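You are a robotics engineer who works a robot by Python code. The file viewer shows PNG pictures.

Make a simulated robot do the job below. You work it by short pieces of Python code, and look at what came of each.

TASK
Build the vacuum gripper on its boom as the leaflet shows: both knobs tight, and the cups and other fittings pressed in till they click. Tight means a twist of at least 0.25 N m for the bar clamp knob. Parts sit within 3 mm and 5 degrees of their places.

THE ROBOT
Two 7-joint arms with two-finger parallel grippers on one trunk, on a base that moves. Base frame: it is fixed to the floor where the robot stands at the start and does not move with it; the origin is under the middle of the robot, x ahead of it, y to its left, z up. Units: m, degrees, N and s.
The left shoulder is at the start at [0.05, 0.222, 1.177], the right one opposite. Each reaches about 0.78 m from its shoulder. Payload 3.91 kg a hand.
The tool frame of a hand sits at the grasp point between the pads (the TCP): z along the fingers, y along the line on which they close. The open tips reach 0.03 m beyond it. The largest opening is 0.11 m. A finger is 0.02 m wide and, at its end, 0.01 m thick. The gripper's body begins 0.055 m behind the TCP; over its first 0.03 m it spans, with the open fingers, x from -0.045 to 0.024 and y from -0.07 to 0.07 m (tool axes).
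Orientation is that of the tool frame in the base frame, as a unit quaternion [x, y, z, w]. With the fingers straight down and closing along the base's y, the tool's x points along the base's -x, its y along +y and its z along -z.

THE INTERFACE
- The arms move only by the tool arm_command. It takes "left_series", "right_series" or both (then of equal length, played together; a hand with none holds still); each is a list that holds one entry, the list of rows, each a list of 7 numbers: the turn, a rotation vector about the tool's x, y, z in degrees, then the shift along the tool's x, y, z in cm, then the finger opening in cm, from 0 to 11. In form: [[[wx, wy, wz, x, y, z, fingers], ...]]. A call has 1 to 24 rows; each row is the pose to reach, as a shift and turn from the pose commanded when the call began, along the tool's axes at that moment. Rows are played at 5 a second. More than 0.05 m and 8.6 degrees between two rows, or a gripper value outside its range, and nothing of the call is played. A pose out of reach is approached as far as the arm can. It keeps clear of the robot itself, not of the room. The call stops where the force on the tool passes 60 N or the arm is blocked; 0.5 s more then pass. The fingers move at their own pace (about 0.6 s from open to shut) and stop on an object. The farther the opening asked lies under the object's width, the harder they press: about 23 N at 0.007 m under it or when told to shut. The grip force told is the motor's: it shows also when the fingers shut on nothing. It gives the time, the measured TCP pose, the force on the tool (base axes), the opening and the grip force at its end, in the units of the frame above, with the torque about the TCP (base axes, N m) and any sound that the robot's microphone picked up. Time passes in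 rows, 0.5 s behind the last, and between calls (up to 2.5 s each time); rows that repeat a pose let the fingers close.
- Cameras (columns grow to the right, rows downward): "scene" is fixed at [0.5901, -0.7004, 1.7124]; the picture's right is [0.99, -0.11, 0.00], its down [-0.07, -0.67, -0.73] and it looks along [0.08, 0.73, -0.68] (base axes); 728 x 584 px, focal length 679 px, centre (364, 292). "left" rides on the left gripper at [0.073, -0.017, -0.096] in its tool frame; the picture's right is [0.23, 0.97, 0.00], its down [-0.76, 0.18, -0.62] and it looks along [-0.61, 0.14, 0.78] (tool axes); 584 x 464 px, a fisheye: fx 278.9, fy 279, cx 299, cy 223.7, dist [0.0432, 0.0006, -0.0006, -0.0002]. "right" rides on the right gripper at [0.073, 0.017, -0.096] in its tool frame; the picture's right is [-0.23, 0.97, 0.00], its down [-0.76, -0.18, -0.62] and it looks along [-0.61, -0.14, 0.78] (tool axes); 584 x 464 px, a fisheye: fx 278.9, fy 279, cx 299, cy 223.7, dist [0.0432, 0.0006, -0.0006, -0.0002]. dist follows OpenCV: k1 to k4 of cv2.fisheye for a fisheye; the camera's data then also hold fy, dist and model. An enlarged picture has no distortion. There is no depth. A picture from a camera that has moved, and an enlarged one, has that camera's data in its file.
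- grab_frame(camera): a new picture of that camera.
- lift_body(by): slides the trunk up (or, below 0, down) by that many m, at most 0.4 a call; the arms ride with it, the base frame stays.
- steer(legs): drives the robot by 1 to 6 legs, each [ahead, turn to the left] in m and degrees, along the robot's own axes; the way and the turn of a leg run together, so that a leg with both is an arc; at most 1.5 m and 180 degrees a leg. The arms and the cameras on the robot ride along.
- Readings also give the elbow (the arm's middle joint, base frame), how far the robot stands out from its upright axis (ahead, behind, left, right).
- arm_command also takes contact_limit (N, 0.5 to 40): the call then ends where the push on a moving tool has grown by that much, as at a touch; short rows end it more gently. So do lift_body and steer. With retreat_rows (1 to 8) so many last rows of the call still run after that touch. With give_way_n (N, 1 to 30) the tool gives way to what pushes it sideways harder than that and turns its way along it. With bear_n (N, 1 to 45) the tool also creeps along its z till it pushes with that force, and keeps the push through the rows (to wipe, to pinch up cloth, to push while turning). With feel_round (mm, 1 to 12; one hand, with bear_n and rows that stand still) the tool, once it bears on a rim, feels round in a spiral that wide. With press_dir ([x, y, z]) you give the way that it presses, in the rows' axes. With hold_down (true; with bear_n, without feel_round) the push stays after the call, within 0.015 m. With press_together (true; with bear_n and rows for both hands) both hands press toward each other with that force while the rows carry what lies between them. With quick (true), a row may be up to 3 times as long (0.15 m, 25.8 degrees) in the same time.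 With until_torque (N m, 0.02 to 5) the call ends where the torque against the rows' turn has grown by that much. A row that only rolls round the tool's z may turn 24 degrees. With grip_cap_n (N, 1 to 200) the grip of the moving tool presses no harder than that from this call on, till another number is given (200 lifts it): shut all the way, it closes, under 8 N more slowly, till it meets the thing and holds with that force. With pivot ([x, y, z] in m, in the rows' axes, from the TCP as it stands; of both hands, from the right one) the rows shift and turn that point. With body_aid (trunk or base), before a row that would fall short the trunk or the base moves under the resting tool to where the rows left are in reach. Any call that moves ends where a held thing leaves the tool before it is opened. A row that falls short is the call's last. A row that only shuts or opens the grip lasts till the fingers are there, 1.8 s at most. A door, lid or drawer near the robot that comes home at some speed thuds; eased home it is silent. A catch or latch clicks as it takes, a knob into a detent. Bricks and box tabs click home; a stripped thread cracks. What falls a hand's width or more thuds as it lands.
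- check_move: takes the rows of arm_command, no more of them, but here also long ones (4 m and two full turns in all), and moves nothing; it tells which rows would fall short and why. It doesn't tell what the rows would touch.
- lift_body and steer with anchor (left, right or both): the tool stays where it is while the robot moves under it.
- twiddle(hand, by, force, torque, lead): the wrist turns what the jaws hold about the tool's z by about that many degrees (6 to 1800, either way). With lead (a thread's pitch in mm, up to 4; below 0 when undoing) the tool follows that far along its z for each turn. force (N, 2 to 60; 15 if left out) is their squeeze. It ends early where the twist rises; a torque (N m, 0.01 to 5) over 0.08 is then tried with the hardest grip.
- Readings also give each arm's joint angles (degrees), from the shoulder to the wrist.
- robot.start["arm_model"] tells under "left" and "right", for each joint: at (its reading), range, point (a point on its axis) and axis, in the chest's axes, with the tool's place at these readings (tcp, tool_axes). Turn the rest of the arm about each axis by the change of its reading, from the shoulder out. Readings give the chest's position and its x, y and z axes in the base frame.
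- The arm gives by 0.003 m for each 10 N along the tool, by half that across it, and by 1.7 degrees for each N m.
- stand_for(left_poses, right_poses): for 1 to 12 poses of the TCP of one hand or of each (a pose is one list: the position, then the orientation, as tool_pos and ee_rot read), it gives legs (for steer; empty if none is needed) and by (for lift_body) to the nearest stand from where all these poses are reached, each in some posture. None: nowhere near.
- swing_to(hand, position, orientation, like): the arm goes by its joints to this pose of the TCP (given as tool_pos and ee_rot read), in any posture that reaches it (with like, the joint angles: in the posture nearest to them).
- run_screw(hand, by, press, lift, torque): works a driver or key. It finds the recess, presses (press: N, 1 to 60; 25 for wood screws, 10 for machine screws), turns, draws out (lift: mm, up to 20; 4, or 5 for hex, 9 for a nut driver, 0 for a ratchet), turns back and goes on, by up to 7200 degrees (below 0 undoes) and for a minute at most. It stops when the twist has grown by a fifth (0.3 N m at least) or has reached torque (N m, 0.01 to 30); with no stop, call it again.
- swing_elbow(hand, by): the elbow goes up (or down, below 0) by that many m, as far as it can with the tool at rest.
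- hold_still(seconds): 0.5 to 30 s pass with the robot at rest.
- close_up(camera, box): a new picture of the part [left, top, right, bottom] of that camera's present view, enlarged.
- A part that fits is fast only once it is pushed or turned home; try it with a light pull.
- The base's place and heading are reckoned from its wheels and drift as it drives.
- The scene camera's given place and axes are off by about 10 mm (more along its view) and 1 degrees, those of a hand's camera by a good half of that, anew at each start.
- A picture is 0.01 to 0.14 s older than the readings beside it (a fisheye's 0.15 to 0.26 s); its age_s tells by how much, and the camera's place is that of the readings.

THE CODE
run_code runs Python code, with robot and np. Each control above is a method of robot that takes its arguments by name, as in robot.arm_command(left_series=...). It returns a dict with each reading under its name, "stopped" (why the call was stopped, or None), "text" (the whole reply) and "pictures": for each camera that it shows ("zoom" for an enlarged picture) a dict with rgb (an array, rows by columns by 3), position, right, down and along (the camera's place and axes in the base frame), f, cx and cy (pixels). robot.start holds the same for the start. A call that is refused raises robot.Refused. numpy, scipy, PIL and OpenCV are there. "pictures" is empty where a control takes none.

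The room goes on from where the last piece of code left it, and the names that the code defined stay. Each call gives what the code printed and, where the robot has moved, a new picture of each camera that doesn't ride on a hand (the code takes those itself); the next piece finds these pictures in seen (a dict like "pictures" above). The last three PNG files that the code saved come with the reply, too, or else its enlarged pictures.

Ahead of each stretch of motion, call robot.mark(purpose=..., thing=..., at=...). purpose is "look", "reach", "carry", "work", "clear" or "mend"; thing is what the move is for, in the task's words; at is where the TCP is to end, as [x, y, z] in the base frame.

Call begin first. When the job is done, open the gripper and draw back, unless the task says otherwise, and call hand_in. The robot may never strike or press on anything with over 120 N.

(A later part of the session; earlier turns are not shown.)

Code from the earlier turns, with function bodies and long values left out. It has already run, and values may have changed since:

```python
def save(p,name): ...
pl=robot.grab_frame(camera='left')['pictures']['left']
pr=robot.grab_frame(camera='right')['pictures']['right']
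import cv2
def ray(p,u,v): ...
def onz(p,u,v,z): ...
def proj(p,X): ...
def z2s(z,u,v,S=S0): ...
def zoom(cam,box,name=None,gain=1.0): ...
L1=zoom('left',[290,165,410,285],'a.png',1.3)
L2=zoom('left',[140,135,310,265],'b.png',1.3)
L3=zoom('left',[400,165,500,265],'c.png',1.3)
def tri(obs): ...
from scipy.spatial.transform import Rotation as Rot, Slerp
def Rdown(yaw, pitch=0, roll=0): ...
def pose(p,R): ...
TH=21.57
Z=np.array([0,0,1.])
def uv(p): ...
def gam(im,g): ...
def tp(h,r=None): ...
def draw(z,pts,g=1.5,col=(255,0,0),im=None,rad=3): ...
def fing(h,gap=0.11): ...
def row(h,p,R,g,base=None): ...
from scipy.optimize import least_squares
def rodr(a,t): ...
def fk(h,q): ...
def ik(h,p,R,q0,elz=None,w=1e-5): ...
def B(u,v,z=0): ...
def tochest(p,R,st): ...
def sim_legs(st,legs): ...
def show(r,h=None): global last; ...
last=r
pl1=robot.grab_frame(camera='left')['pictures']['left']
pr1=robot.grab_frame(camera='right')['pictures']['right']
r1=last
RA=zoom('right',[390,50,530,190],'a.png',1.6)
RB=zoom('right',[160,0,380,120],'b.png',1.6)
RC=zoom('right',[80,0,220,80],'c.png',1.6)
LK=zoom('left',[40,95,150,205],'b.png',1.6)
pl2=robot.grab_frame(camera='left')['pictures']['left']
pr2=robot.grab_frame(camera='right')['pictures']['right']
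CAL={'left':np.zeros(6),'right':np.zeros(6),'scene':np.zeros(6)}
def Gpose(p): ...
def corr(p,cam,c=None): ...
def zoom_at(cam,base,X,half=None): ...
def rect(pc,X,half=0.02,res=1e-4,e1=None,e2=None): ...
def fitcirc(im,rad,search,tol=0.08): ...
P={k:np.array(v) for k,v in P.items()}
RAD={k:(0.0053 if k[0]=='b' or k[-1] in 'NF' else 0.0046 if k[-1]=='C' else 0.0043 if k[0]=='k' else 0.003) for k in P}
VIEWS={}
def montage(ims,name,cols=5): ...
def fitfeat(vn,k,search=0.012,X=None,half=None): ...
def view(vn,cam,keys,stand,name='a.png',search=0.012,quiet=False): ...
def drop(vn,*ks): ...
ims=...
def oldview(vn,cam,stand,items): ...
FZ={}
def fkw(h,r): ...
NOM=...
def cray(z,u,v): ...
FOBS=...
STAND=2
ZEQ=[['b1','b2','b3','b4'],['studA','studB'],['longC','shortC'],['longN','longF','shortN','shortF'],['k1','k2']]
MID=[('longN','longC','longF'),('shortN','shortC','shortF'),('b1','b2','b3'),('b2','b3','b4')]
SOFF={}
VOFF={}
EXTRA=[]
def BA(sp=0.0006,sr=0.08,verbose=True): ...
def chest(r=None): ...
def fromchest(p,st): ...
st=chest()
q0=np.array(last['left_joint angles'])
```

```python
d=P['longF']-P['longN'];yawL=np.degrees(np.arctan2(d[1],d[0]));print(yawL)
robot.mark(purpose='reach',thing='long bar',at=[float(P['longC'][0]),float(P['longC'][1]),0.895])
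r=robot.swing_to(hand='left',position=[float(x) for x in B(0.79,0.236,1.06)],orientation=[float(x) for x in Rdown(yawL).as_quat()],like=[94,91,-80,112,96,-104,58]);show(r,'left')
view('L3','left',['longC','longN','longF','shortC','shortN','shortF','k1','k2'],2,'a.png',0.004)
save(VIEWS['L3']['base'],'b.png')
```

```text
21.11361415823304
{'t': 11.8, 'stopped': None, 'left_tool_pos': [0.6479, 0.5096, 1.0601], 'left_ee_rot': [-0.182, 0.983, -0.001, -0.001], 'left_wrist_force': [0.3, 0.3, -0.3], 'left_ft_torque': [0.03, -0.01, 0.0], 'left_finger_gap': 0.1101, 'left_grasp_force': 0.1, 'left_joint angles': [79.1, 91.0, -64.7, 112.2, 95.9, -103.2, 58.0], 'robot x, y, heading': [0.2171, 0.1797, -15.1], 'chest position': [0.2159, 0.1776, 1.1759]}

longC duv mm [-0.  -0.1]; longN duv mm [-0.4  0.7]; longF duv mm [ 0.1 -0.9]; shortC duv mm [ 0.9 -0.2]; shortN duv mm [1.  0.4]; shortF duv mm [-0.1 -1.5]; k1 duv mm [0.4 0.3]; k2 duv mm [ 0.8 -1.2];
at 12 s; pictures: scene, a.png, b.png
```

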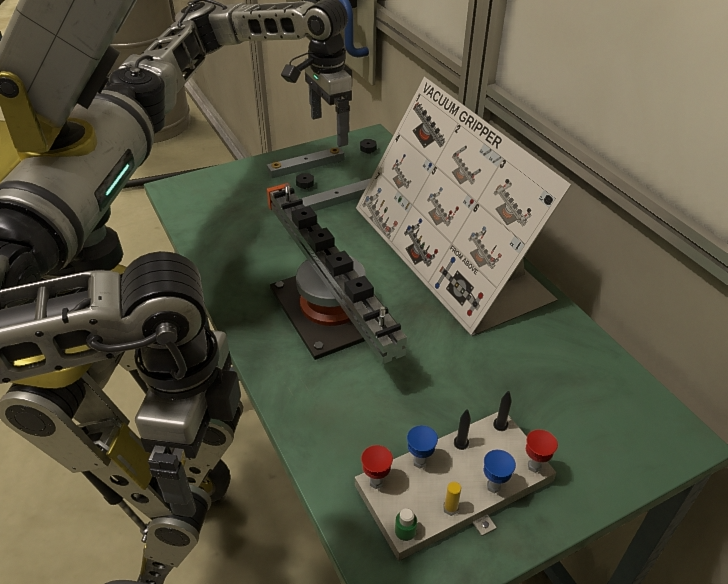

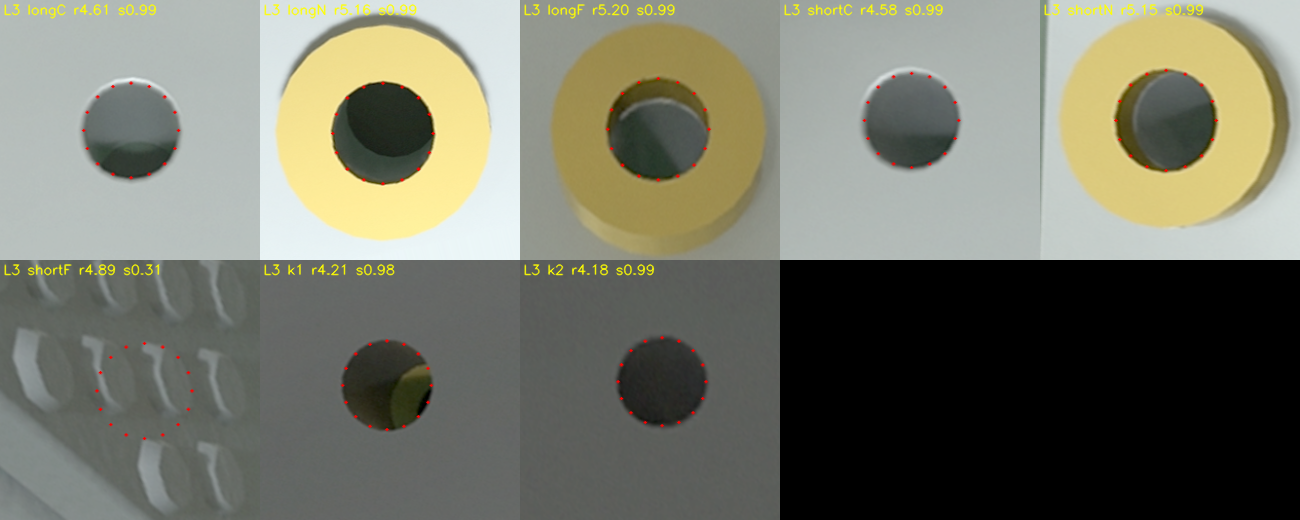

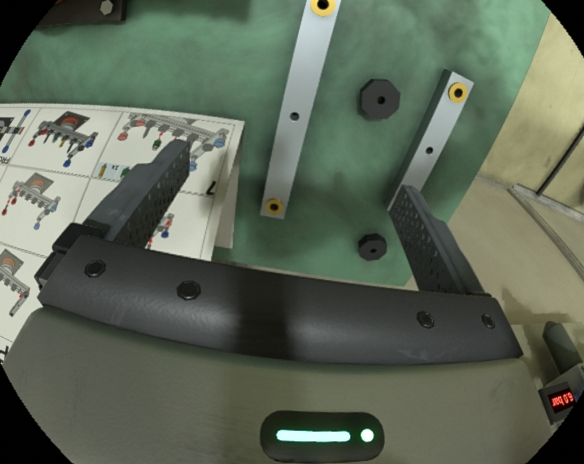

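```python
drop('L3','shortF');BA()
d=P['studA']-P['studB'];TH=np.degrees(np.arctan2(d[1],d[0]))-90;print('TH',TH)
U=np.array([np.cos(np.radians(TH)),np.sin(np.radians(TH)),0]);V=np.array([-U[1],U[0],0])
def elev(z,cam,X,e1=None,half=0.03,res=1.2e-4,g=1.7,lab=''):
    pc=corr(z,cam) if cam else z
    if e1 is None:
        d=X-pc['position'];e1=np.cross(d,Z);e1/=np.linalg.norm(e1)
    im,n=rect(pc,X,half,res,e1,-Z);im=gam(im,g).copy()
    m=int(half*1000)//5*5
    for k in range(-m,m+1,5):
        y=int(round(n-k*1e-3/res));cv2.line(im,(0,y),(14,y),(255,255,0),1);cv2.putText(im,str(k),(16,y+4),0,.38,(255,255,0),1,cv2.LINE_AA)
        for j in range(-m,m+1,5):cv2.circle(im,(int(round(n+j*1e-3/res)),y),1,(255,0,0) if j and k else (0,255,255),-1)
    cv2.putText(im,lab,(60,14),0,.5,(255,255,0),1,cv2.LINE_AA);return im
zs=VIEWS['S']['z']
montage([elev(zs['shortC'],'scene',P['shortC']-0.015*V,U,lab='bar side'),elev(zs['k1'],'scene',P['k1'],lab='knob'),elev(zs['studB'],'scene',P['studB']-0.02*Z,lab='stud-20'),
 elev(zs['studB'],'scene',P['studB']-0.03*Z-0.022*V,U,lab='rail outer face -30'),elev(VIEWS['L0']['z']['studA'],'left',P['studA']-0.03*Z-0.0225*U,-V,lab='rail end'),elev(VIEWS['L3']['z']['k2'],'left',P['k2'],lab='knob2')],'a.png',3)
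```

```text
cost 17.5 w 0.0096
left [ 0.37 -0.4   0.23] [2.  3.9 6.6] sd [0.1  0.09 0.08] [0.3 0.3 0.3]
right [-0.19  0.   -0.  ] [2.  6.7 0.9] sd [0.28 0.15 0.1 ] [0.5 0.7 0.4]
scene [-0.05  0.6   0.09] [-16.2   2.5   5.6] sd [0.08 0.11 0.13] [2.5 2.1 3.3]
stands {0: array([-0.0028, -0.0004, -0.0095]), 1: array([-0.0016, -0.002 , -0.0083])}
L2 res [0.1 0.1 0.1 0.1 0.1 0.1 0.  0.1 0.  0.  0.1 0.1 0.1 0. ] (array([ 0.07,  0.05, -0.13]), array([-0.1,  0.2, -0.3]))
S res [0.1 0.1 0.  0.1 0.1 0.1 0.  0.1 0.1 0.  0.1 0.1] 
L0 res [0.1 0.  0.1 0.  0.  0.  0.  0.  0.1] (array([-0.05,  0.  , -0.  ]), array([-0. , -0. , -0.3]))
L1 res [0.1 0.  0.1 0. ] (array([-0.  , -0.01, -0.05]), array([-0.3, -0.1, -0. ]))
R1 res [0.  0.  0.1 0.  0.1 0.1] (array([ 0.01, -0.03, -0.  ]), array([0.3, 0.1, 0.8]))
L3 res [0.  0.2 0.  0.1 0.1 0.1 0.1] (array([ 0.01, -0.02,  0.19]), array([ 0.2, -0.2, -0.1]))
fing res [0.2 0.3 0.2 0.2 0.1 0.1 0.1 0.1] 
b1 [0.586  0.2781 0.9985] [0.6472 0.0432 0.9985] [0.6 0.6 0.8]
b2 [0.6111 0.2126 0.9985] [ 0.6465 -0.0269  0.9985] [0.7 0.7 0.8]
b3 [0.6362 0.1473 0.9985] [ 0.6458 -0.0969  0.9985] [0.8 0.8 0.8]
b4 [0.6613 0.0819 0.9985] [ 0.6451 -0.1669  0.9985] [1.  0.9 0.8]
k1 [0.5961 0.5725 0.8789] [0.7649 0.3133 0.8789] [0.7 0.7 0.9]
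k2 [0.7522 0.704  0.8789] [0.9584 0.3782 0.8789] [1.  1.2 0.9]
longC [0.661  0.5131 0.8765] [0.8034 0.2341 0.8765] [0.8 0.7 0.9]
longF [0.7656 0.5531 0.8798] [0.9153 0.2329 0.8798] [1.  0.9 0.9]
longN [0.5564 0.473  0.8799] [0.6914 0.2353 0.8799] [0.7 0.6 0.9]
shortC [0.6032 0.6559 0.8765] [0.8021 0.3882 0.8765] [0.8 0.9 1. ]
shortF [0.671  0.6799 0.8798] [0.874  0.3856 0.8798] [0.9 1.1 0.9]
shortN [0.5354 0.6318 0.8798] [0.7302 0.3907 0.8798] [0.8 0.8 0.9]
studA [0.5591 0.3482 1.0128] [0.648  0.1183 1.0128] [0.6 0.6 0.8]
studB [0.6883 0.0118 1.0128] [ 0.6444 -0.2421  1.0128] [1.1 1.1 0.8]
TH 21.00959147538731
at 12 s; pictures: a.png
```

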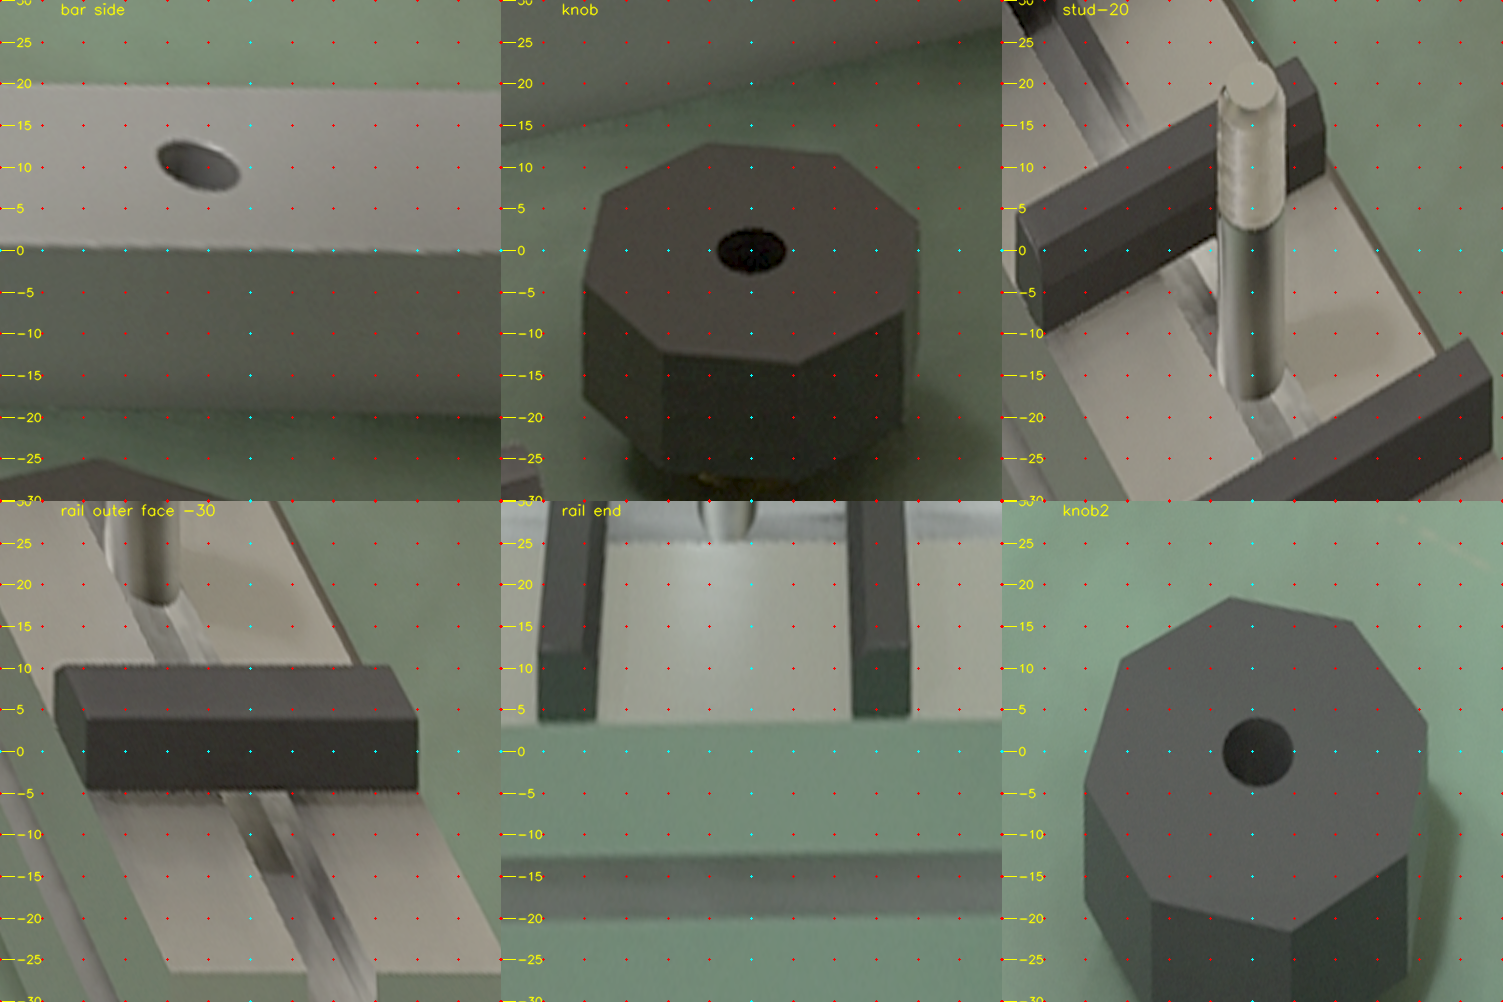

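```python
CMD={'left':(B(0,0,0)+np.array([0.6479,0.5099,1.06]),Rdown(yawL)),'right':tp('right')}
def plan(h,wps,vmax=0.04,blend=0.04,acc=0.012,gfrac=(0,1),g0=None,n=None):
    # wps: list of (p,R,g); smooth polyline with rounded corners
    p0,R0=CMD[h];pts=[p0]+[np.array(w[0],float) for w in wps];Rs=[R0]+[w[1] for w in wps];gs=[GR[h] if g0 is None else g0]+[w[2] for w in wps]
    seg=[max(np.linalg.norm(pts[i+1]-pts[i]),np.degrees((Rs[i].inv()*Rs[i+1]).magnitude())/8.0*vmax,1e-5) for i in range(len(wps))]
    S=np.r_[0,np.cumsum(seg)];sl=Slerp(S,Rot.concatenate(Rs));A=np.array(pts)
    lin=lambda s:np.array([np.interp(s,S,A[:,k]) for k in range(3)])
    def at(s):
        for i in range(1,len(S)-1):
            b=min(blend,seg[i-1]/2,seg[i]/2)
            if abs(s-S[i])<b:
                t=(s-S[i]+b)/(2*b);return (1-t)**2*lin(S[i]-b)+2*t*(1-t)*A[i]+t*t*lin(S[i]+b)
        return lin(s)
    m=n or 1
    while True:
        v=np.minimum(vmax,acc*np.minimum(np.arange(1,m+1),np.arange(m,0,-1)))
        if v.sum()>=S[-1]:break
        m+=1
    ss=np.minimum(np.cumsum(v)/v.sum()*S[-1],S[-1])
    return [(at(s_),sl(s_),float(np.interp(s_,S,gs))) for s_ in ss]
GR={'left':11.0,'right':11.0}
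def rows_of(h,ps): return [row(h,p,R,g,CMD[h]) for p,R,g in ps]
def play(h,ps,check=True,**kw):
    rows=rows_of(h,ps);assert len(rows)<=24,len(rows)
    if check:
        t=robot.check_move(**{h+'_series':[rows]})['text']
        if 'every row is in reach' not in t: raise Exception(t)
    r=robot.arm_command(**{h+'_series':[rows]},**kw);show(r,h);GR[h]=ps[-1][2]
    CMD[h]=(ps[-1][0],ps[-1][1]) if not(r['stopped'] or 'bear_n' in kw or 'give_way_n' in kw) else tp(h)
    return r
def go(h,wps,vmax=0.04,blend=0.04,acc=0.012,g0=None,**kw): return play(h,plan(h,wps,vmax,blend,acc,g0=g0),**kw)
def grip(h,g,**kw): return play(h,[(*CMD[h],g)],check=False,**kw)
def campose(h,base):
    o,R=Gpose(base);Rt=R*NOM[h][1].inv();return o-Rt.apply(NOM[h][0]),Rt
def rel(R,R0): return np.round((R*R0.inv()).as_rotvec(degrees=True),2)
def mark(purpose,thing,at): robot.mark(purpose=purpose,thing=thing,at=[float(x) for x in at])
d=P['longF']-P['longN'];yawL=np.degrees(np.arctan2(d[1],d[0]))
gl=P['longC']+0.020*Z
go('left',[(gl+0.05*Z,Rdown(yawL),5),(gl,Rdown(yawL),5)])
view('L4','left',['longC','longF','k2'],2,'a.png',0.004)
save(VIEWS['L4']['base'],'b.png')
pc,Rc=campose('left',VIEWS['L4']['base']);print('cmd',gl,'cam',pc,rel(Rc,CMD['left'][1]),'fk',fkw('left',last)[0])
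```

```text
{'t': 13.7, 'stopped': None, 'left_tool_pos': [0.6623, 0.5124, 0.8969], 'left_ee_rot': [-0.184, 0.983, -0.001, -0.003], 'left_wrist_force': [-0.5, -0.5, 0.0], 'left_ft_torque': [-0.02, 0.02, 0.03], 'left_finger_gap': 0.0498, 'left_grasp_force': 0.1, 'left_joint angles': [61.4, 88.1, -78.0, 107.9, 84.2, -74.6, 56.6], 'robot x, y, heading': [0.2171, 0.1797, -15.1], 'chest position': [0.216, 0.1775, 1.1759]}
left joints allow a turn about the tool's z of: [220.0, -110.0]
longC duv mm [-3.3 -0.7]; longF duv mm [-1.9 -1.9]; k2 duv mm [-3.6  0.1]; 
cmd [0.661  0.5131 0.8965] cam [0.6617 0.5124 0.8959] [-0.06  0.19  0.11] fk [0.6618 0.513  0.8965]
at 14 s; pictures: scene, a.png, b.png
```

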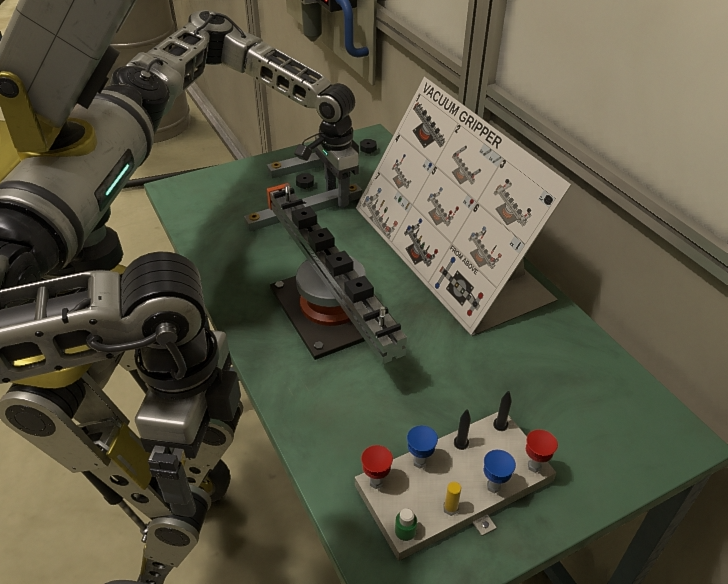

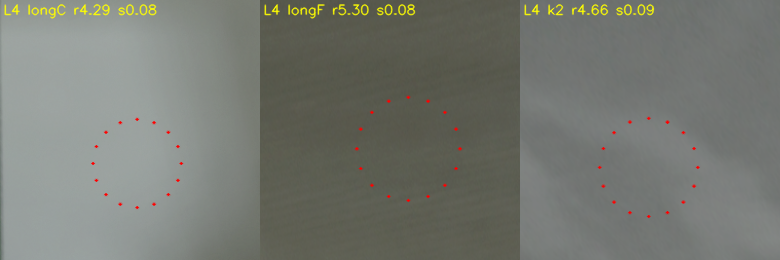

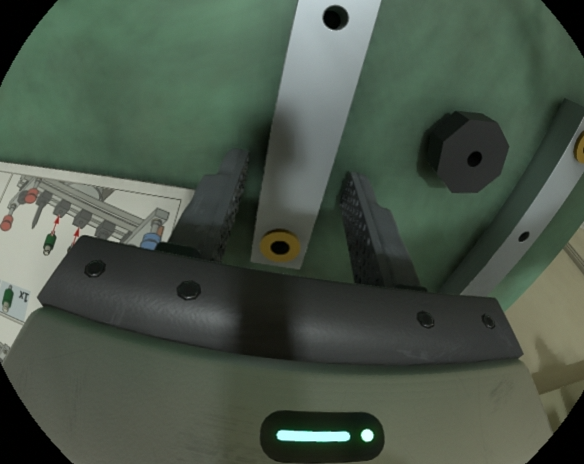

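```python
def rename(k,k2):
    for vw in VIEWS.values():
        if k in vw['obs']: vw['obs'][k2]=vw['obs'].pop(k)
    P[k2]=P[k].copy();RAD[k2]=RAD[k]
VIEWS.pop('L4')
for k in('longC','longN','longF'): rename(k,k+'0')
ZEQ[2].append('longC0');ZEQ[3]+=['longN0','longF0'];MID.append(('longN0','longC0','longF0'))
b=corr(robot.grab_frame(camera='left')['pictures']['left'],'left')
P['longC']=onz(b,336,17,0.8765);P['longF']=onz(b,280,247,0.8798);P['longN']=2*P['longC']-P['longF'];P['longN'][2]=0.8798
print([uv(P[k]) for k in('longN','longC','longF','longC0')])
view('L4','left',['longC','longF','k1','shortC'],2,'a.png',0.004)
view('S2','scene',['longN','longF','k1','k2','shortN','studA','studB','b1','b4'],2,'b.png',0.004)
zoom('scene',[235,115,395,243],'c.png',1.5);
```

```text
[array([0.6139, 0.2379, 0.8798]), array([0.7252, 0.2389, 0.8765]), array([0.8366, 0.2399, 0.8798]), array([0.801 , 0.242 , 0.8765])]
longC duv mm [0.3 0. ]; longF duv mm [0.7 0.2]; k1 duv mm [ 0.8 -0.9]; shortC duv mm [ 0.5 -0.9]; 
longN duv mm [-1.3  0.3]; longF duv mm [-0.2  0.3]; k1 duv mm [ 0.  -0.2]; k2 duv mm [ 0.  -0.1]; shortN duv mm [-0.   0.1]; studA duv mm [ 0. -0.]; studB duv mm [-0.1 -0. ]; b1 duv mm [0.1 0. ]; b4 duv mm [ 0. -0.];
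at 14 s; pictures: a.png, b.png, c.png
```

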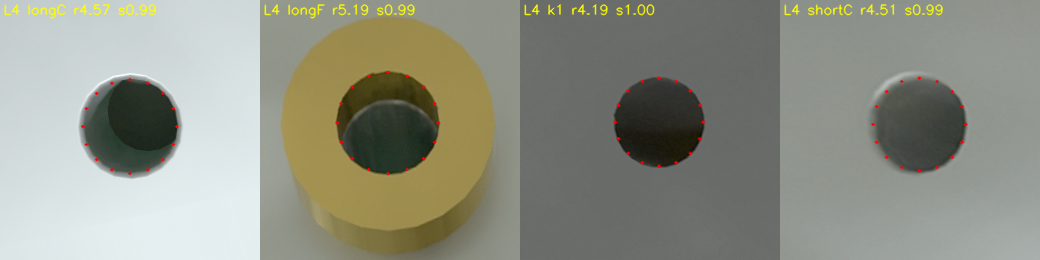

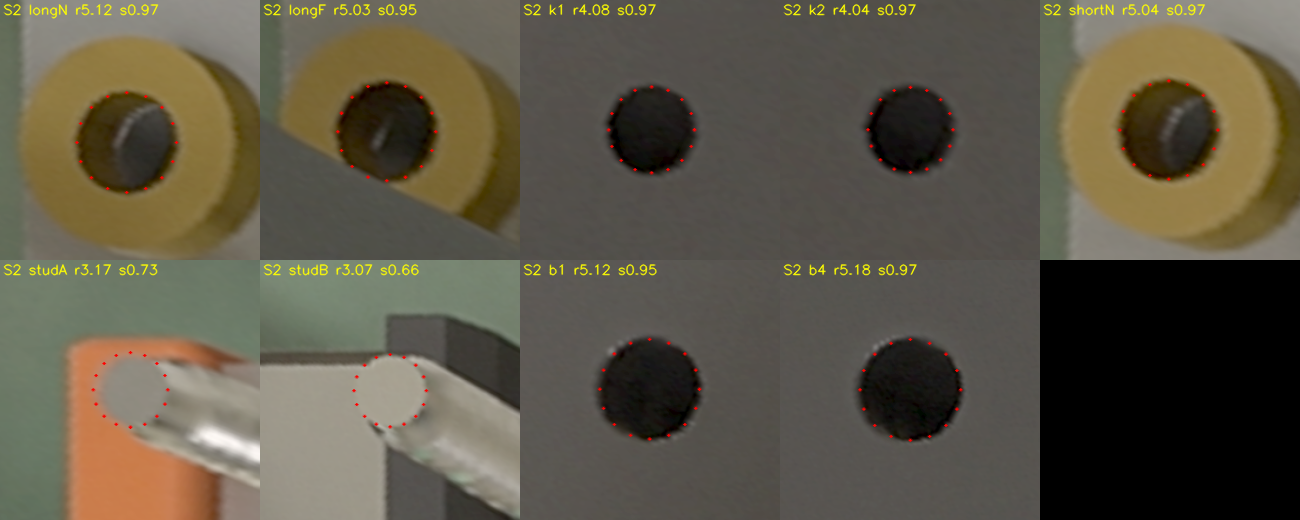

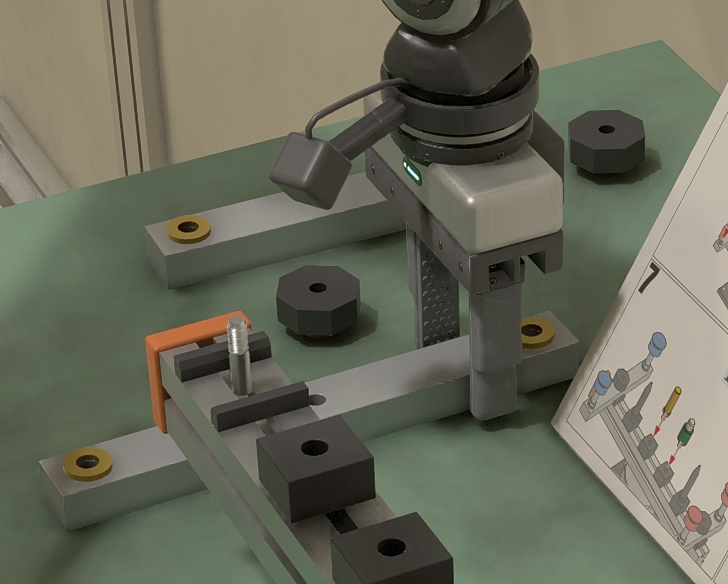

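```python
BA(verbose=['L4','S2','L3','longC','longN','longF','studA','studB'])
d=P['longF']-P['longN'];yawL=np.degrees(np.arctan2(d[1],d[0]));print(yawL)
gl=P['longC']+0.0203*Z-0.0005*U
mark('reach','long bar',gl)
go('left',[(gl,Rdown(yawL),4.4)])
grip('left',0)
def toolcam(z,h):
    # picture with the calibrated camera pose in the tool frame
    M=NOM[h][1].as_matrix();q=dict(z);q.update(position=NOM[h][0],right=M[:,0],down=M[:,1],along=M[:,2]);return corr(q,h)
EX=np.array([1.,0,0]);EY=np.array([0,1.,0])
def inhand(h,Xt,rad,search=0.005,lab=''):
    base=robot.grab_frame(camera=h)['pictures'][h];Xt=np.array(Xt,float)
    u,v=proj(toolcam(base,h),Xt)[0];hw=max(45,(rad+search+.003)/np.linalg.norm(Xt-NOM[h][0])*290);z=toolcam(zoom(h,[max(0,u-hw),max(0,v-hw),u+hw,v+hw]),h)
    im,n=rect(z,Xt,rad+search+.004,1e-4,-EY,EX);cx,cy,r_,sc=fitcirc(im,rad/1e-4,search/1e-4)
    Xf=Xt-(cx-n)*1e-4*EY+(cy-n)*1e-4*EX
    t=gam(im,1.6).copy()
    for a in np.linspace(0,2*np.pi,24,endpoint=False):cv2.circle(t,(int((cx+r_*np.cos(a))*16),int((cy+r_*np.sin(a))*16)),20,(255,0,0),-1,cv2.LINE_AA,4)
    t=cv2.resize(t,(260,260),interpolation=cv2.INTER_AREA);cv2.putText(t,f'{lab} r{r_/10:.2f} s{sc:.2f}',(3,14),0,.45,(255,255,0),1,cv2.LINE_AA)
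    return Xf,r_*1e-4,t
a=inhand('left',[0,0,0.0203],0.0046);b_=inhand('left',[-0.112,0,0.017],0.0052);print(a[:2],b_[:2]);montage([a[2],b_[2]],'a.png')
save(robot.grab_frame(camera='left')['pictures']['left'],'b.png')
```

```text
cost 18.8 w 0.0096
left [ 0.34 -0.41  0.23] [2.  3.8 6.6] sd [0.09 0.08 0.08] [0.3 0.3 0.3]
right [-0.21 -0.02  0.  ] [2.1 6.7 0.9] sd [0.28 0.15 0.1 ] [0.5 0.7 0.4]
scene [-0.07  0.64  0.06] [-16.5   2.3   4.6] sd [0.07 0.09 0.1 ] [2.3 1.8 2.8]
stands {0: array([-0.0025, -0.0006, -0.0092]), 1: array([-0.0013, -0.0023, -0.0078])}
L3 res [0.1 0.1 0.1 0.1 0.  0.2 0.1] (array([ 0.  , -0.04,  0.2 ]), array([ 0.5, -0.2, -0.2]))
L4 res [0.  0.  0.1 0. ] (array([ 0.01,  0.02, -0.02]), array([-0.4,  0.1,  0.1]))
S2 res [0.1 0.2 0.  0.  0.1 0.  0.  0.1 0. ] 
longC [0.5911 0.4833 0.8762] [0.7251 0.2393 0.8762] [0.5 0.5 0.7]
longF [0.6953 0.5246 0.8795] [0.8372 0.2404 0.8795] [0.6 0.5 0.7]
longN [0.4869 0.4421 0.8795] [0.613  0.2381 0.8795] [0.6 0.6 0.7]
studA [0.5595 0.3481 1.0127] [0.6471 0.1244 1.0127] [0.5 0.5 0.7]
studB [0.6887 0.0117 1.0127] [ 0.6471 -0.236   1.0127] [1.  0.9 0.7]
21.596043604960812
{'t': 15.0, 'stopped': None, 'left_tool_pos': [0.5913, 0.4828, 0.8968], 'left_ee_rot': [-0.187, 0.982, 0.0, 0.0], 'left_wrist_force': [1.1, 0.5, 0.3], 'left_ft_torque': [0.01, 0.0, 0.02], 'left_finger_gap': 0.0437, 'left_grasp_force': 0.1, 'left_joint angles': [58.1, 95.8, -79.7, 125.8, 79.7, -70.9, 68.6], 'robot x, y, heading': [0.2171, 0.1797, -15.1], 'chest position': [0.2158, 0.1775, 1.1759]}
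left joints allow a turn about the tool's z of: [240.0, -100.0]
{'t': 16.0, 'stopped': None, 'left_tool_pos': [0.5911, 0.4832, 0.8967], 'left_ee_rot': [-0.187, 0.982, -0.001, -0.001], 'left_wrist_force': [-0.5, 0.5, -0.6], 'left_ft_torque': [0.04, 0.0, -0.03], 'left_finger_gap': 0.03, 'left_grasp_force': 23.0, 'left_joint angles': [58.1, 95.9, -79.7, 125.8, 79.8, -70.8, 68.5], 'robot x, y, heading': [0.2171, 0.1797, -15.1], 'chest position': [0.2159, 0.1776, 1.1759]}
left joints allow a turn about the tool's z of: [240.0, -100.0]
(array([-0.0007,  0.0003,  0.0203]), np.float64(0.004683455877965937)) (array([-0.1138,  0.0015,  0.017 ]), np.float64(0.004762302808183695))
at 16 s; pictures: scene, a.png, b.png
```

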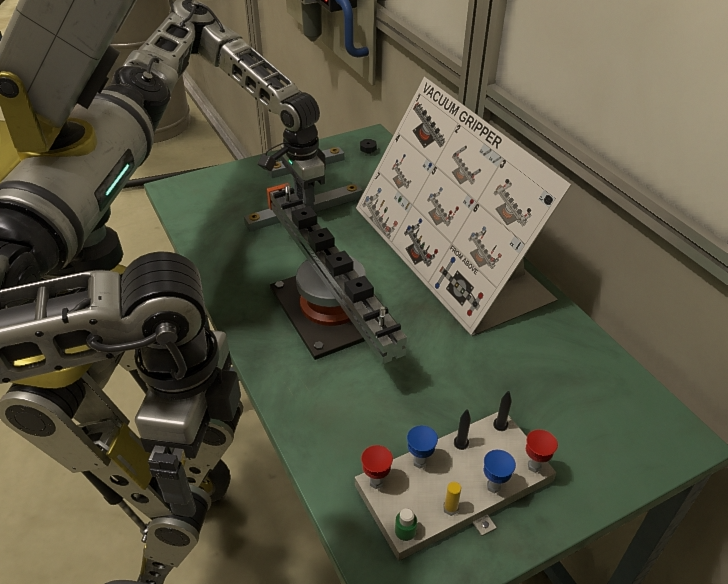

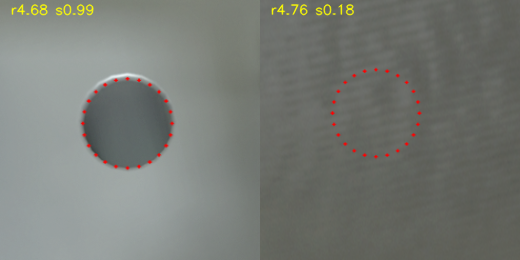

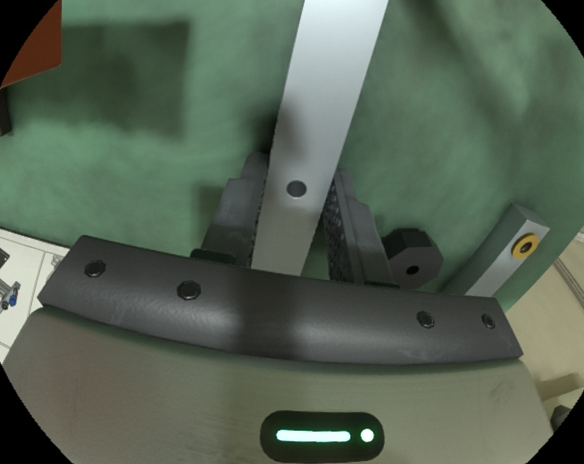

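```python
sA=P['studA'];R0=Rdown(TH)
mark('carry','long bar',sA+0.0055*Z)
p1=gl.copy();p1[2]=1.062;p1-=0.02*U
go('left',[(gl+0.03*Z,Rdown(yawL),0),(p1,R0,0),(sA+0.036*V+0.050*Z,R0,0)],vmax=0.03,acc=0.008,blend=0.05)
view('L5','left',['studA','b1','b2','b3','b4','studB'],2,'a.png',0.004)
a=inhand('left',[0,0,0.0203],0.0046);print(a[:2])
save(VIEWS['L5']['base'],'b.png')
def where(h,base):
    pc,Rc=campose(h,base);pf,Rf=fkw(h,last);pt,Rt=tp(h);c,R=CMD[h]
    print('cmd',uv(c),'| cam',np.round(1000*uv(pc-c),1),rel(Rc,R),'| fk',np.round(1000*uv(pf-c),1),rel(Rf,R),'| read',np.round(1000*uv(pt-c),1),rel(Rt,R))
where('left',VIEWS['L5']['base'])
```

```text
{'t': 18.9, 'stopped': None, 'left_tool_pos': [0.5466, 0.383, 1.0631], 'left_ee_rot': [-0.183, 0.983, 0.0, 0.0], 'left_wrist_force': [0.4, 0.0, -4.9], 'left_ft_torque': [0.04, 0.0, 0.01], 'left_finger_gap': 0.0299, 'left_grasp_force': 23.0, 'left_joint angles': [77.6, 81.7, -56.5, 140.2, 105.5, -104.8, 96.1], 'robot x, y, heading': [0.2171, 0.1797, -15.1], 'chest position': [0.2161, 0.1777, 1.1761]}
left joints allow a turn about the tool's z of: [270.0, -70.0]
studA duv mm [-0.3 -0.2]; b1 duv mm [-0.3 -0.6]; b2 duv mm [-0.3 -1. ]; 
(array([-0.0007,  0.0003,  0.0203]), np.float64(0.004709443234779309))
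cmd [0.6471 0.1604 1.0627] | cam [-0.2 -0.2  0. ] [0.   0.08 0.07] | fk [0.3 1.4 0. ] [-0.01  0.01  0.07] | read [0.5 1.2 0.4] [0.   0.   0.08]
at 19 s; pictures: scene, a.png, b.png
```

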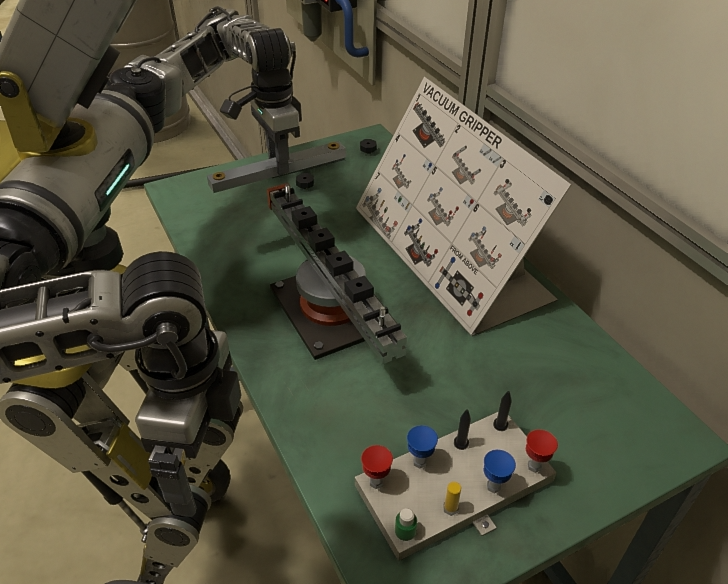

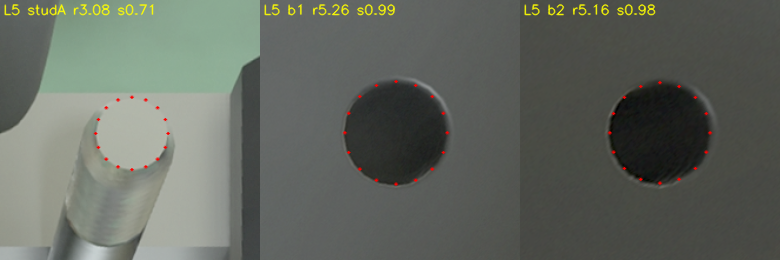

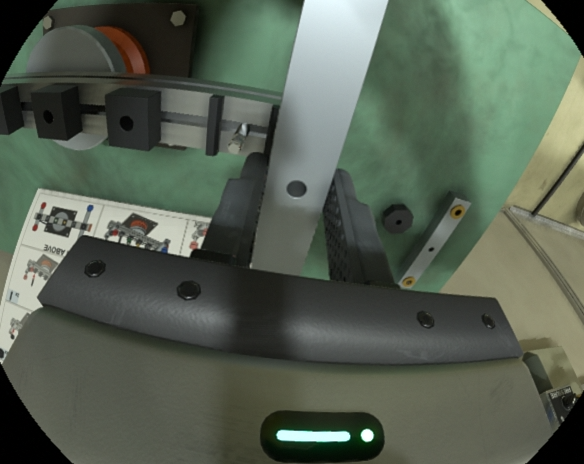

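```python
tA=sA-0.0008*U-0.0003*V
mark('carry','long bar',tA+0.0055*Z)
go('left',[(tA+0.049*Z,R0,0),(tA+0.043*Z,R0,0)],vmax=0.02,acc=0.006,blend=0.005)
r=go('left',[(tA+0.004*Z,R0,0)],vmax=0.004,acc=0.002,contact_limit=8)
b=robot.grab_frame(camera='left')['pictures']['left'];where('left',b)
zoom('left',[220,110,380,270],'a.png',1.5);zoom('scene',[225,140,355,244],'b.png',1.5);
```

```text
{'t': 20.3, 'stopped': None, 'left_tool_pos': [0.5592, 0.347, 1.0555], 'left_ee_rot': [-0.183, 0.983, 0.0, -0.001], 'left_wrist_force': [-0.7, 0.1, -3.8], 'left_ft_torque': [0.0, 0.01, -0.01], 'left_finger_gap': 0.0299, 'left_grasp_force': 23.3, 'left_joint angles': [77.2, 71.6, -58.4, 137.5, 102.0, -106.0, 102.7], 'robot x, y, heading': [0.2171, 0.1798, -15.1], 'chest position': [0.2161, 0.1777, 1.1761]}
left joints allow a turn about the tool's z of: [270.0, -70.0]
{'t': 22.2, 'stopped': "stopped in row 7 (left hand): the force on the tool changed by as much as was asked; the commanded pose now lies on the row's line, as far along as the tool got", 'left_tool_pos': [0.5586, 0.3476, 1.0386], 'left_ee_rot': [-0.183, 0.983, 0.0, 0.0], 'left_wrist_force': [-0.7, 0.0, -3.0], 'left_ft_torque': [0.01, 0.0, -0.02], 'left_finger_gap': 0.0299, 'left_grasp_force': 22.7, 'left_joint angles': [74.6, 72.5, -59.7, 138.5, 98.7, -103.7, 102.0], 'robot x, y, heading': [0.2171, 0.1797, -15.1], 'chest position': [0.216, 0.1776, 1.1759]}
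left joints allow a turn about the tool's z of: [270.0, -70.0]
stopped in row 7 (left hand): the force on the tool changed by as much as was asked; the commanded pose now lies on the row's line, as far along as the tool got
cmd [0.6461 0.1242 1.0386] | cam [ 0.7  0.4 -0.2] [-0.01 -0.01  0.04] | fk [1.2 0.8 0.1] [-0.02 -0.06  0.06] | read [0. 0. 0.] [0. 0. 0.]
at 22 s; pictures: scene, a.png, b.png
```

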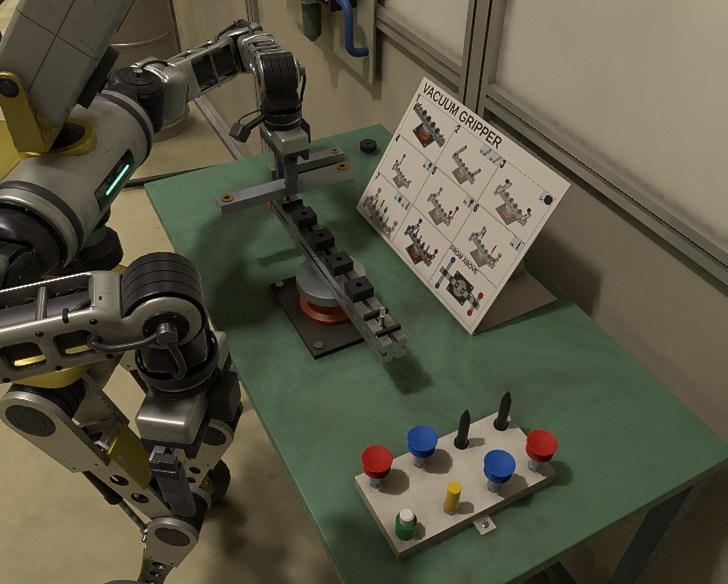

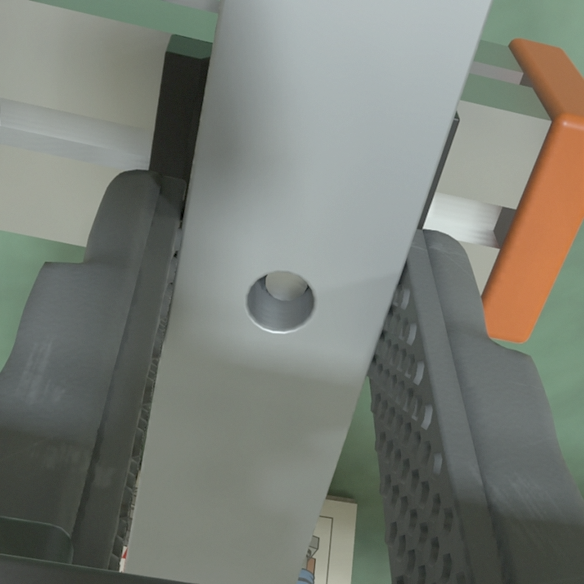

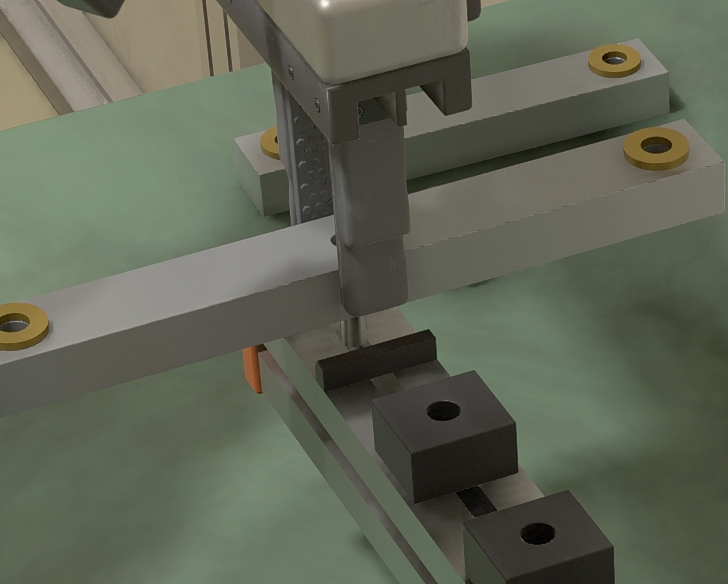

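```python
a=inhand('left',[0,0,0.0203],0.0046);print(a[:2])
if np.linalg.norm(a[0][:2]-[-0.0007,0.0003])<0.001:
    CMD['left']=(np.array([tA[0],tA[1],1.0386]),R0)
    r=go('left',[(tA+0.004*Z,R0,0)],vmax=0.003,acc=0.002,contact_limit=10)
    b=robot.grab_frame(camera='left')['pictures']['left'];where('left',b)
    zoom('left',[220,110,380,270],'a.png',1.5);zoom('scene',[205,130,365,258],'b.png',1.5);
```

```text
(array([-0.0007,  0.0003,  0.0203]), np.float64(0.004736241243340061))
{'t': 23.4, 'stopped': "stopped in row 3 (left hand): the force on the tool changed by as much as was asked; the commanded pose now lies on the row's line, as far along as the tool got", 'left_tool_pos': [0.5588, 0.3476, 1.0386], 'left_ee_rot': [-0.183, 0.983, 0.0, 0.0], 'left_wrist_force': [-0.7, 0.7, -2.4], 'left_ft_torque': [0.0, 0.03, 0.02], 'left_finger_gap': 0.0299, 'left_grasp_force': 22.8, 'left_joint angles': [74.5, 72.5, -59.6, 138.5, 98.8, -103.7, 102.0], 'robot x, y, heading': [0.2171, 0.1797, -15.1], 'chest position': [0.2161, 0.1776, 1.176]}
left joints allow a turn about the tool's z of: [270.0, -70.0]
stopped in row 3 (left hand): the force on the tool changed by as much as was asked; the commanded pose now lies on the row's line, as far along as the tool got
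cmd [0.6463 0.1241 1.0386] | cam [ 0.7  0.6 -0.1] [-0.01  0.02  0.06] | fk [0.8 0.9 0.1] [-0.06  0.06  0.04] | read [0. 0. 0.] [0. 0. 0.]
at 23 s; pictures: scene, a.png, b.png
```

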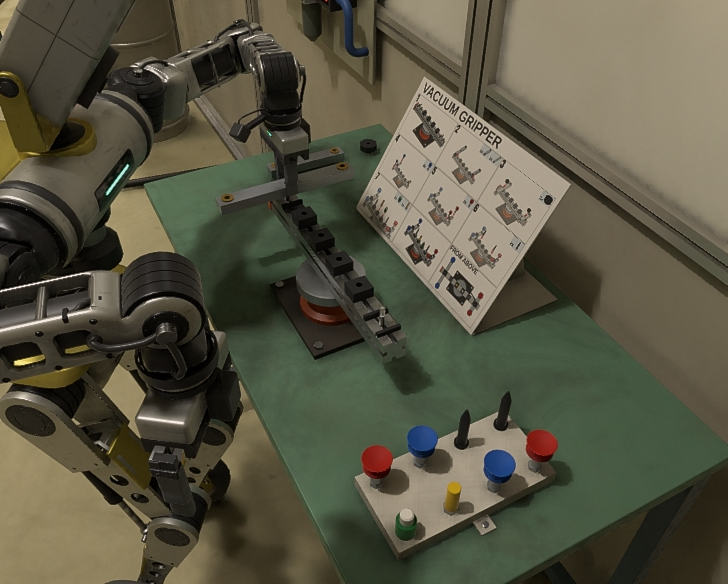

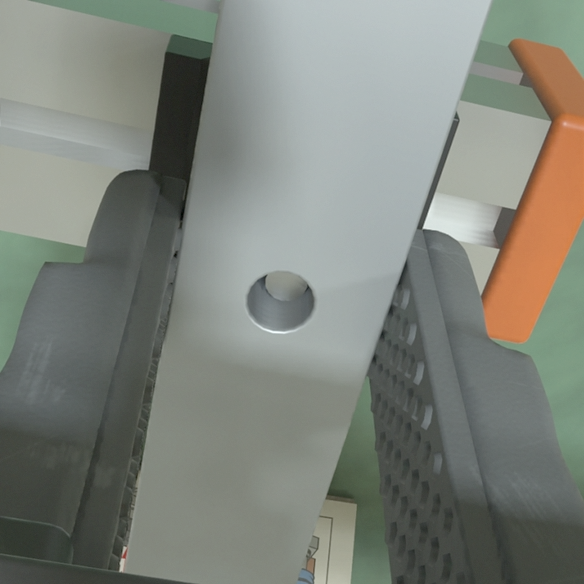

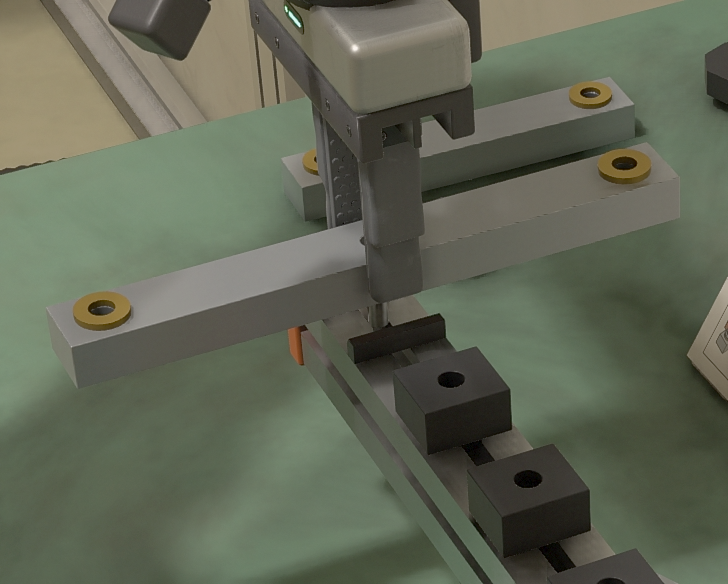

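```python
a=inhand('left',[0,0,0.0203],0.0046,0.002);s_=inhand('left',[0,0,0.0258],0.0031,0.002);print(a[:2],s_[:2]);montage([a[2],s_[2]],'b.png')
view('L6','left',['studA','b1','b2','k1','shortC','shortN'],2,'a.png',0.003)
for k in ('lN','lF'):RAD[k]=0.0052
P['lN']=tA-0.112*U+(1.0385-0.017-tA[2])*Z;P['lF']=P['lN']+0.224*U
v=view('tmp','scene',['lN','lF'],2,'c.png',0.005);print([uv(x) for x in v['X'].values()],uv(sA));VIEWS.pop('tmp');
```

```text
(array([-0.0007,  0.0003,  0.0203]), np.float64(0.004740901741871992)) (array([-0.001 ,  0.0011,  0.0258]), np.float64(0.0028287298181641457))
studA duv mm [1.  1.4]; b1 duv mm [0.8 1. ]; b2 duv mm [0.9 0.6]; k1 duv mm [0.6 2.1]; shortC duv mm [0.5 2.5]; shortN duv mm [0.1 2.1]; 
lN duv mm [ 0.6 -0.6]; lF duv mm [ 0.6 -0.2]; 
[array([0.5348, 0.1235, 1.0215]), array([0.7589, 0.1239, 1.0215])] [0.6471 0.1244 1.0127]
at 23 s; pictures: b.png, a.png, c.png
```

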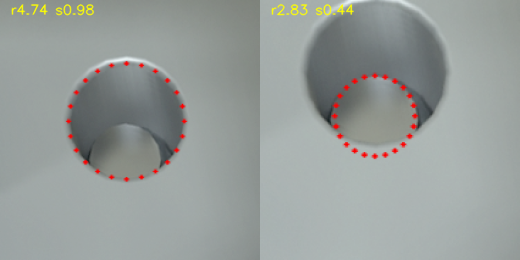

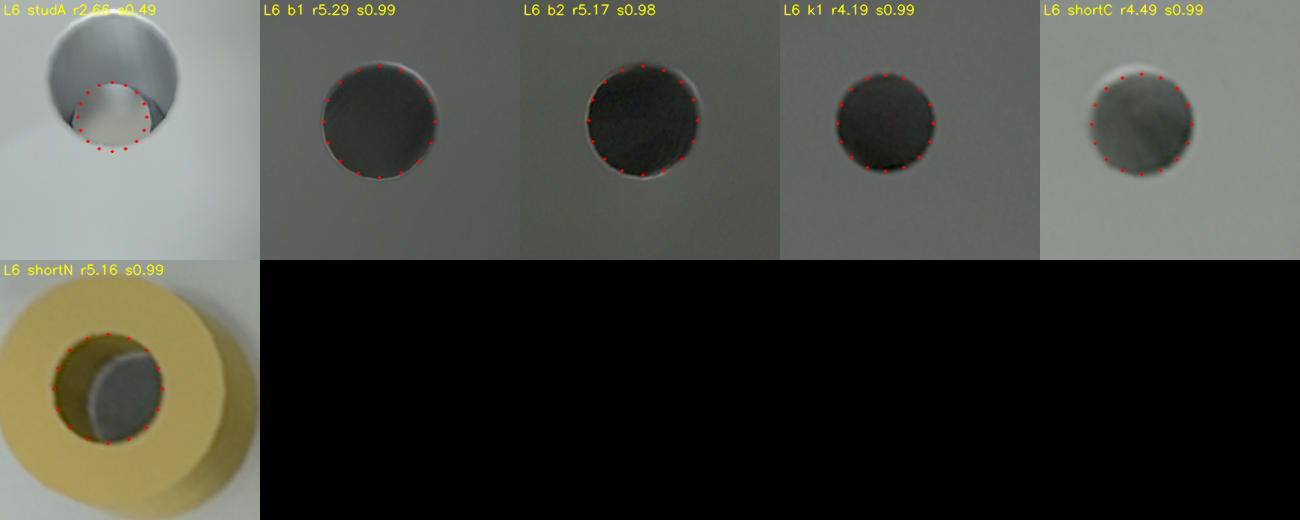

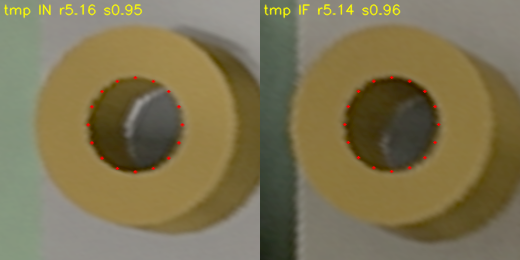

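```python
drop('L6','studA')
CMD['left']=(np.array([tA[0],tA[1],1.0386]),R0)
tA2=tA+0.0002*U+0.00075*V
ps=[(np.array([tA2[0],tA2[1],z]),R0,0) for z in (1.0388,1.038,1.036,1.033,1.030,1.027,1.024,1.021,1.0185,1.0167)]
r=play('left',ps,contact_limit=10)
b=robot.grab_frame(camera='left')['pictures']['left'];where('left',b)
zoom('left',[220,110,380,270],'a.png',1.5);zoom('scene',[205,130,365,258],'b.png',1.5);
```

```text
{'t': 24.9, 'stopped': "stopped in row 5 (left hand): the force on the tool changed by as much as was asked; the commanded pose now lies on the row's line, as far along as the tool got", 'left_tool_pos': [0.5588, 0.3477, 1.0386], 'left_ee_rot': [-0.183, 0.983, 0.0, 0.0], 'left_wrist_force': [-0.6, -0.8, -2.3], 'left_ft_torque': [0.01, 0.0, 0.03], 'left_finger_gap': 0.0299, 'left_grasp_force': 22.8, 'left_joint angles': [74.4, 72.5, -59.5, 138.5, 98.7, -103.8, 101.9], 'robot x, y, heading': [0.2171, 0.1797, -15.1], 'chest position': [0.216, 0.1776, 1.1759]}
left joints allow a turn about the tool's z of: [270.0, -70.0]
stopped in row 5 (left hand): the force on the tool changed by as much as was asked; the commanded pose now lies on the row's line, as far along as the tool got
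cmd [0.6463 0.1242 1.0386] | cam [ 0.7  0.5 -0.1] [0.   0.01 0.04] | fk [1.  1.1 0. ] [ 0.03 -0.01 -0.02] | read [0. 0. 0.] [0. 0. 0.]
at 25 s; pictures: scene, a.png, b.png
```

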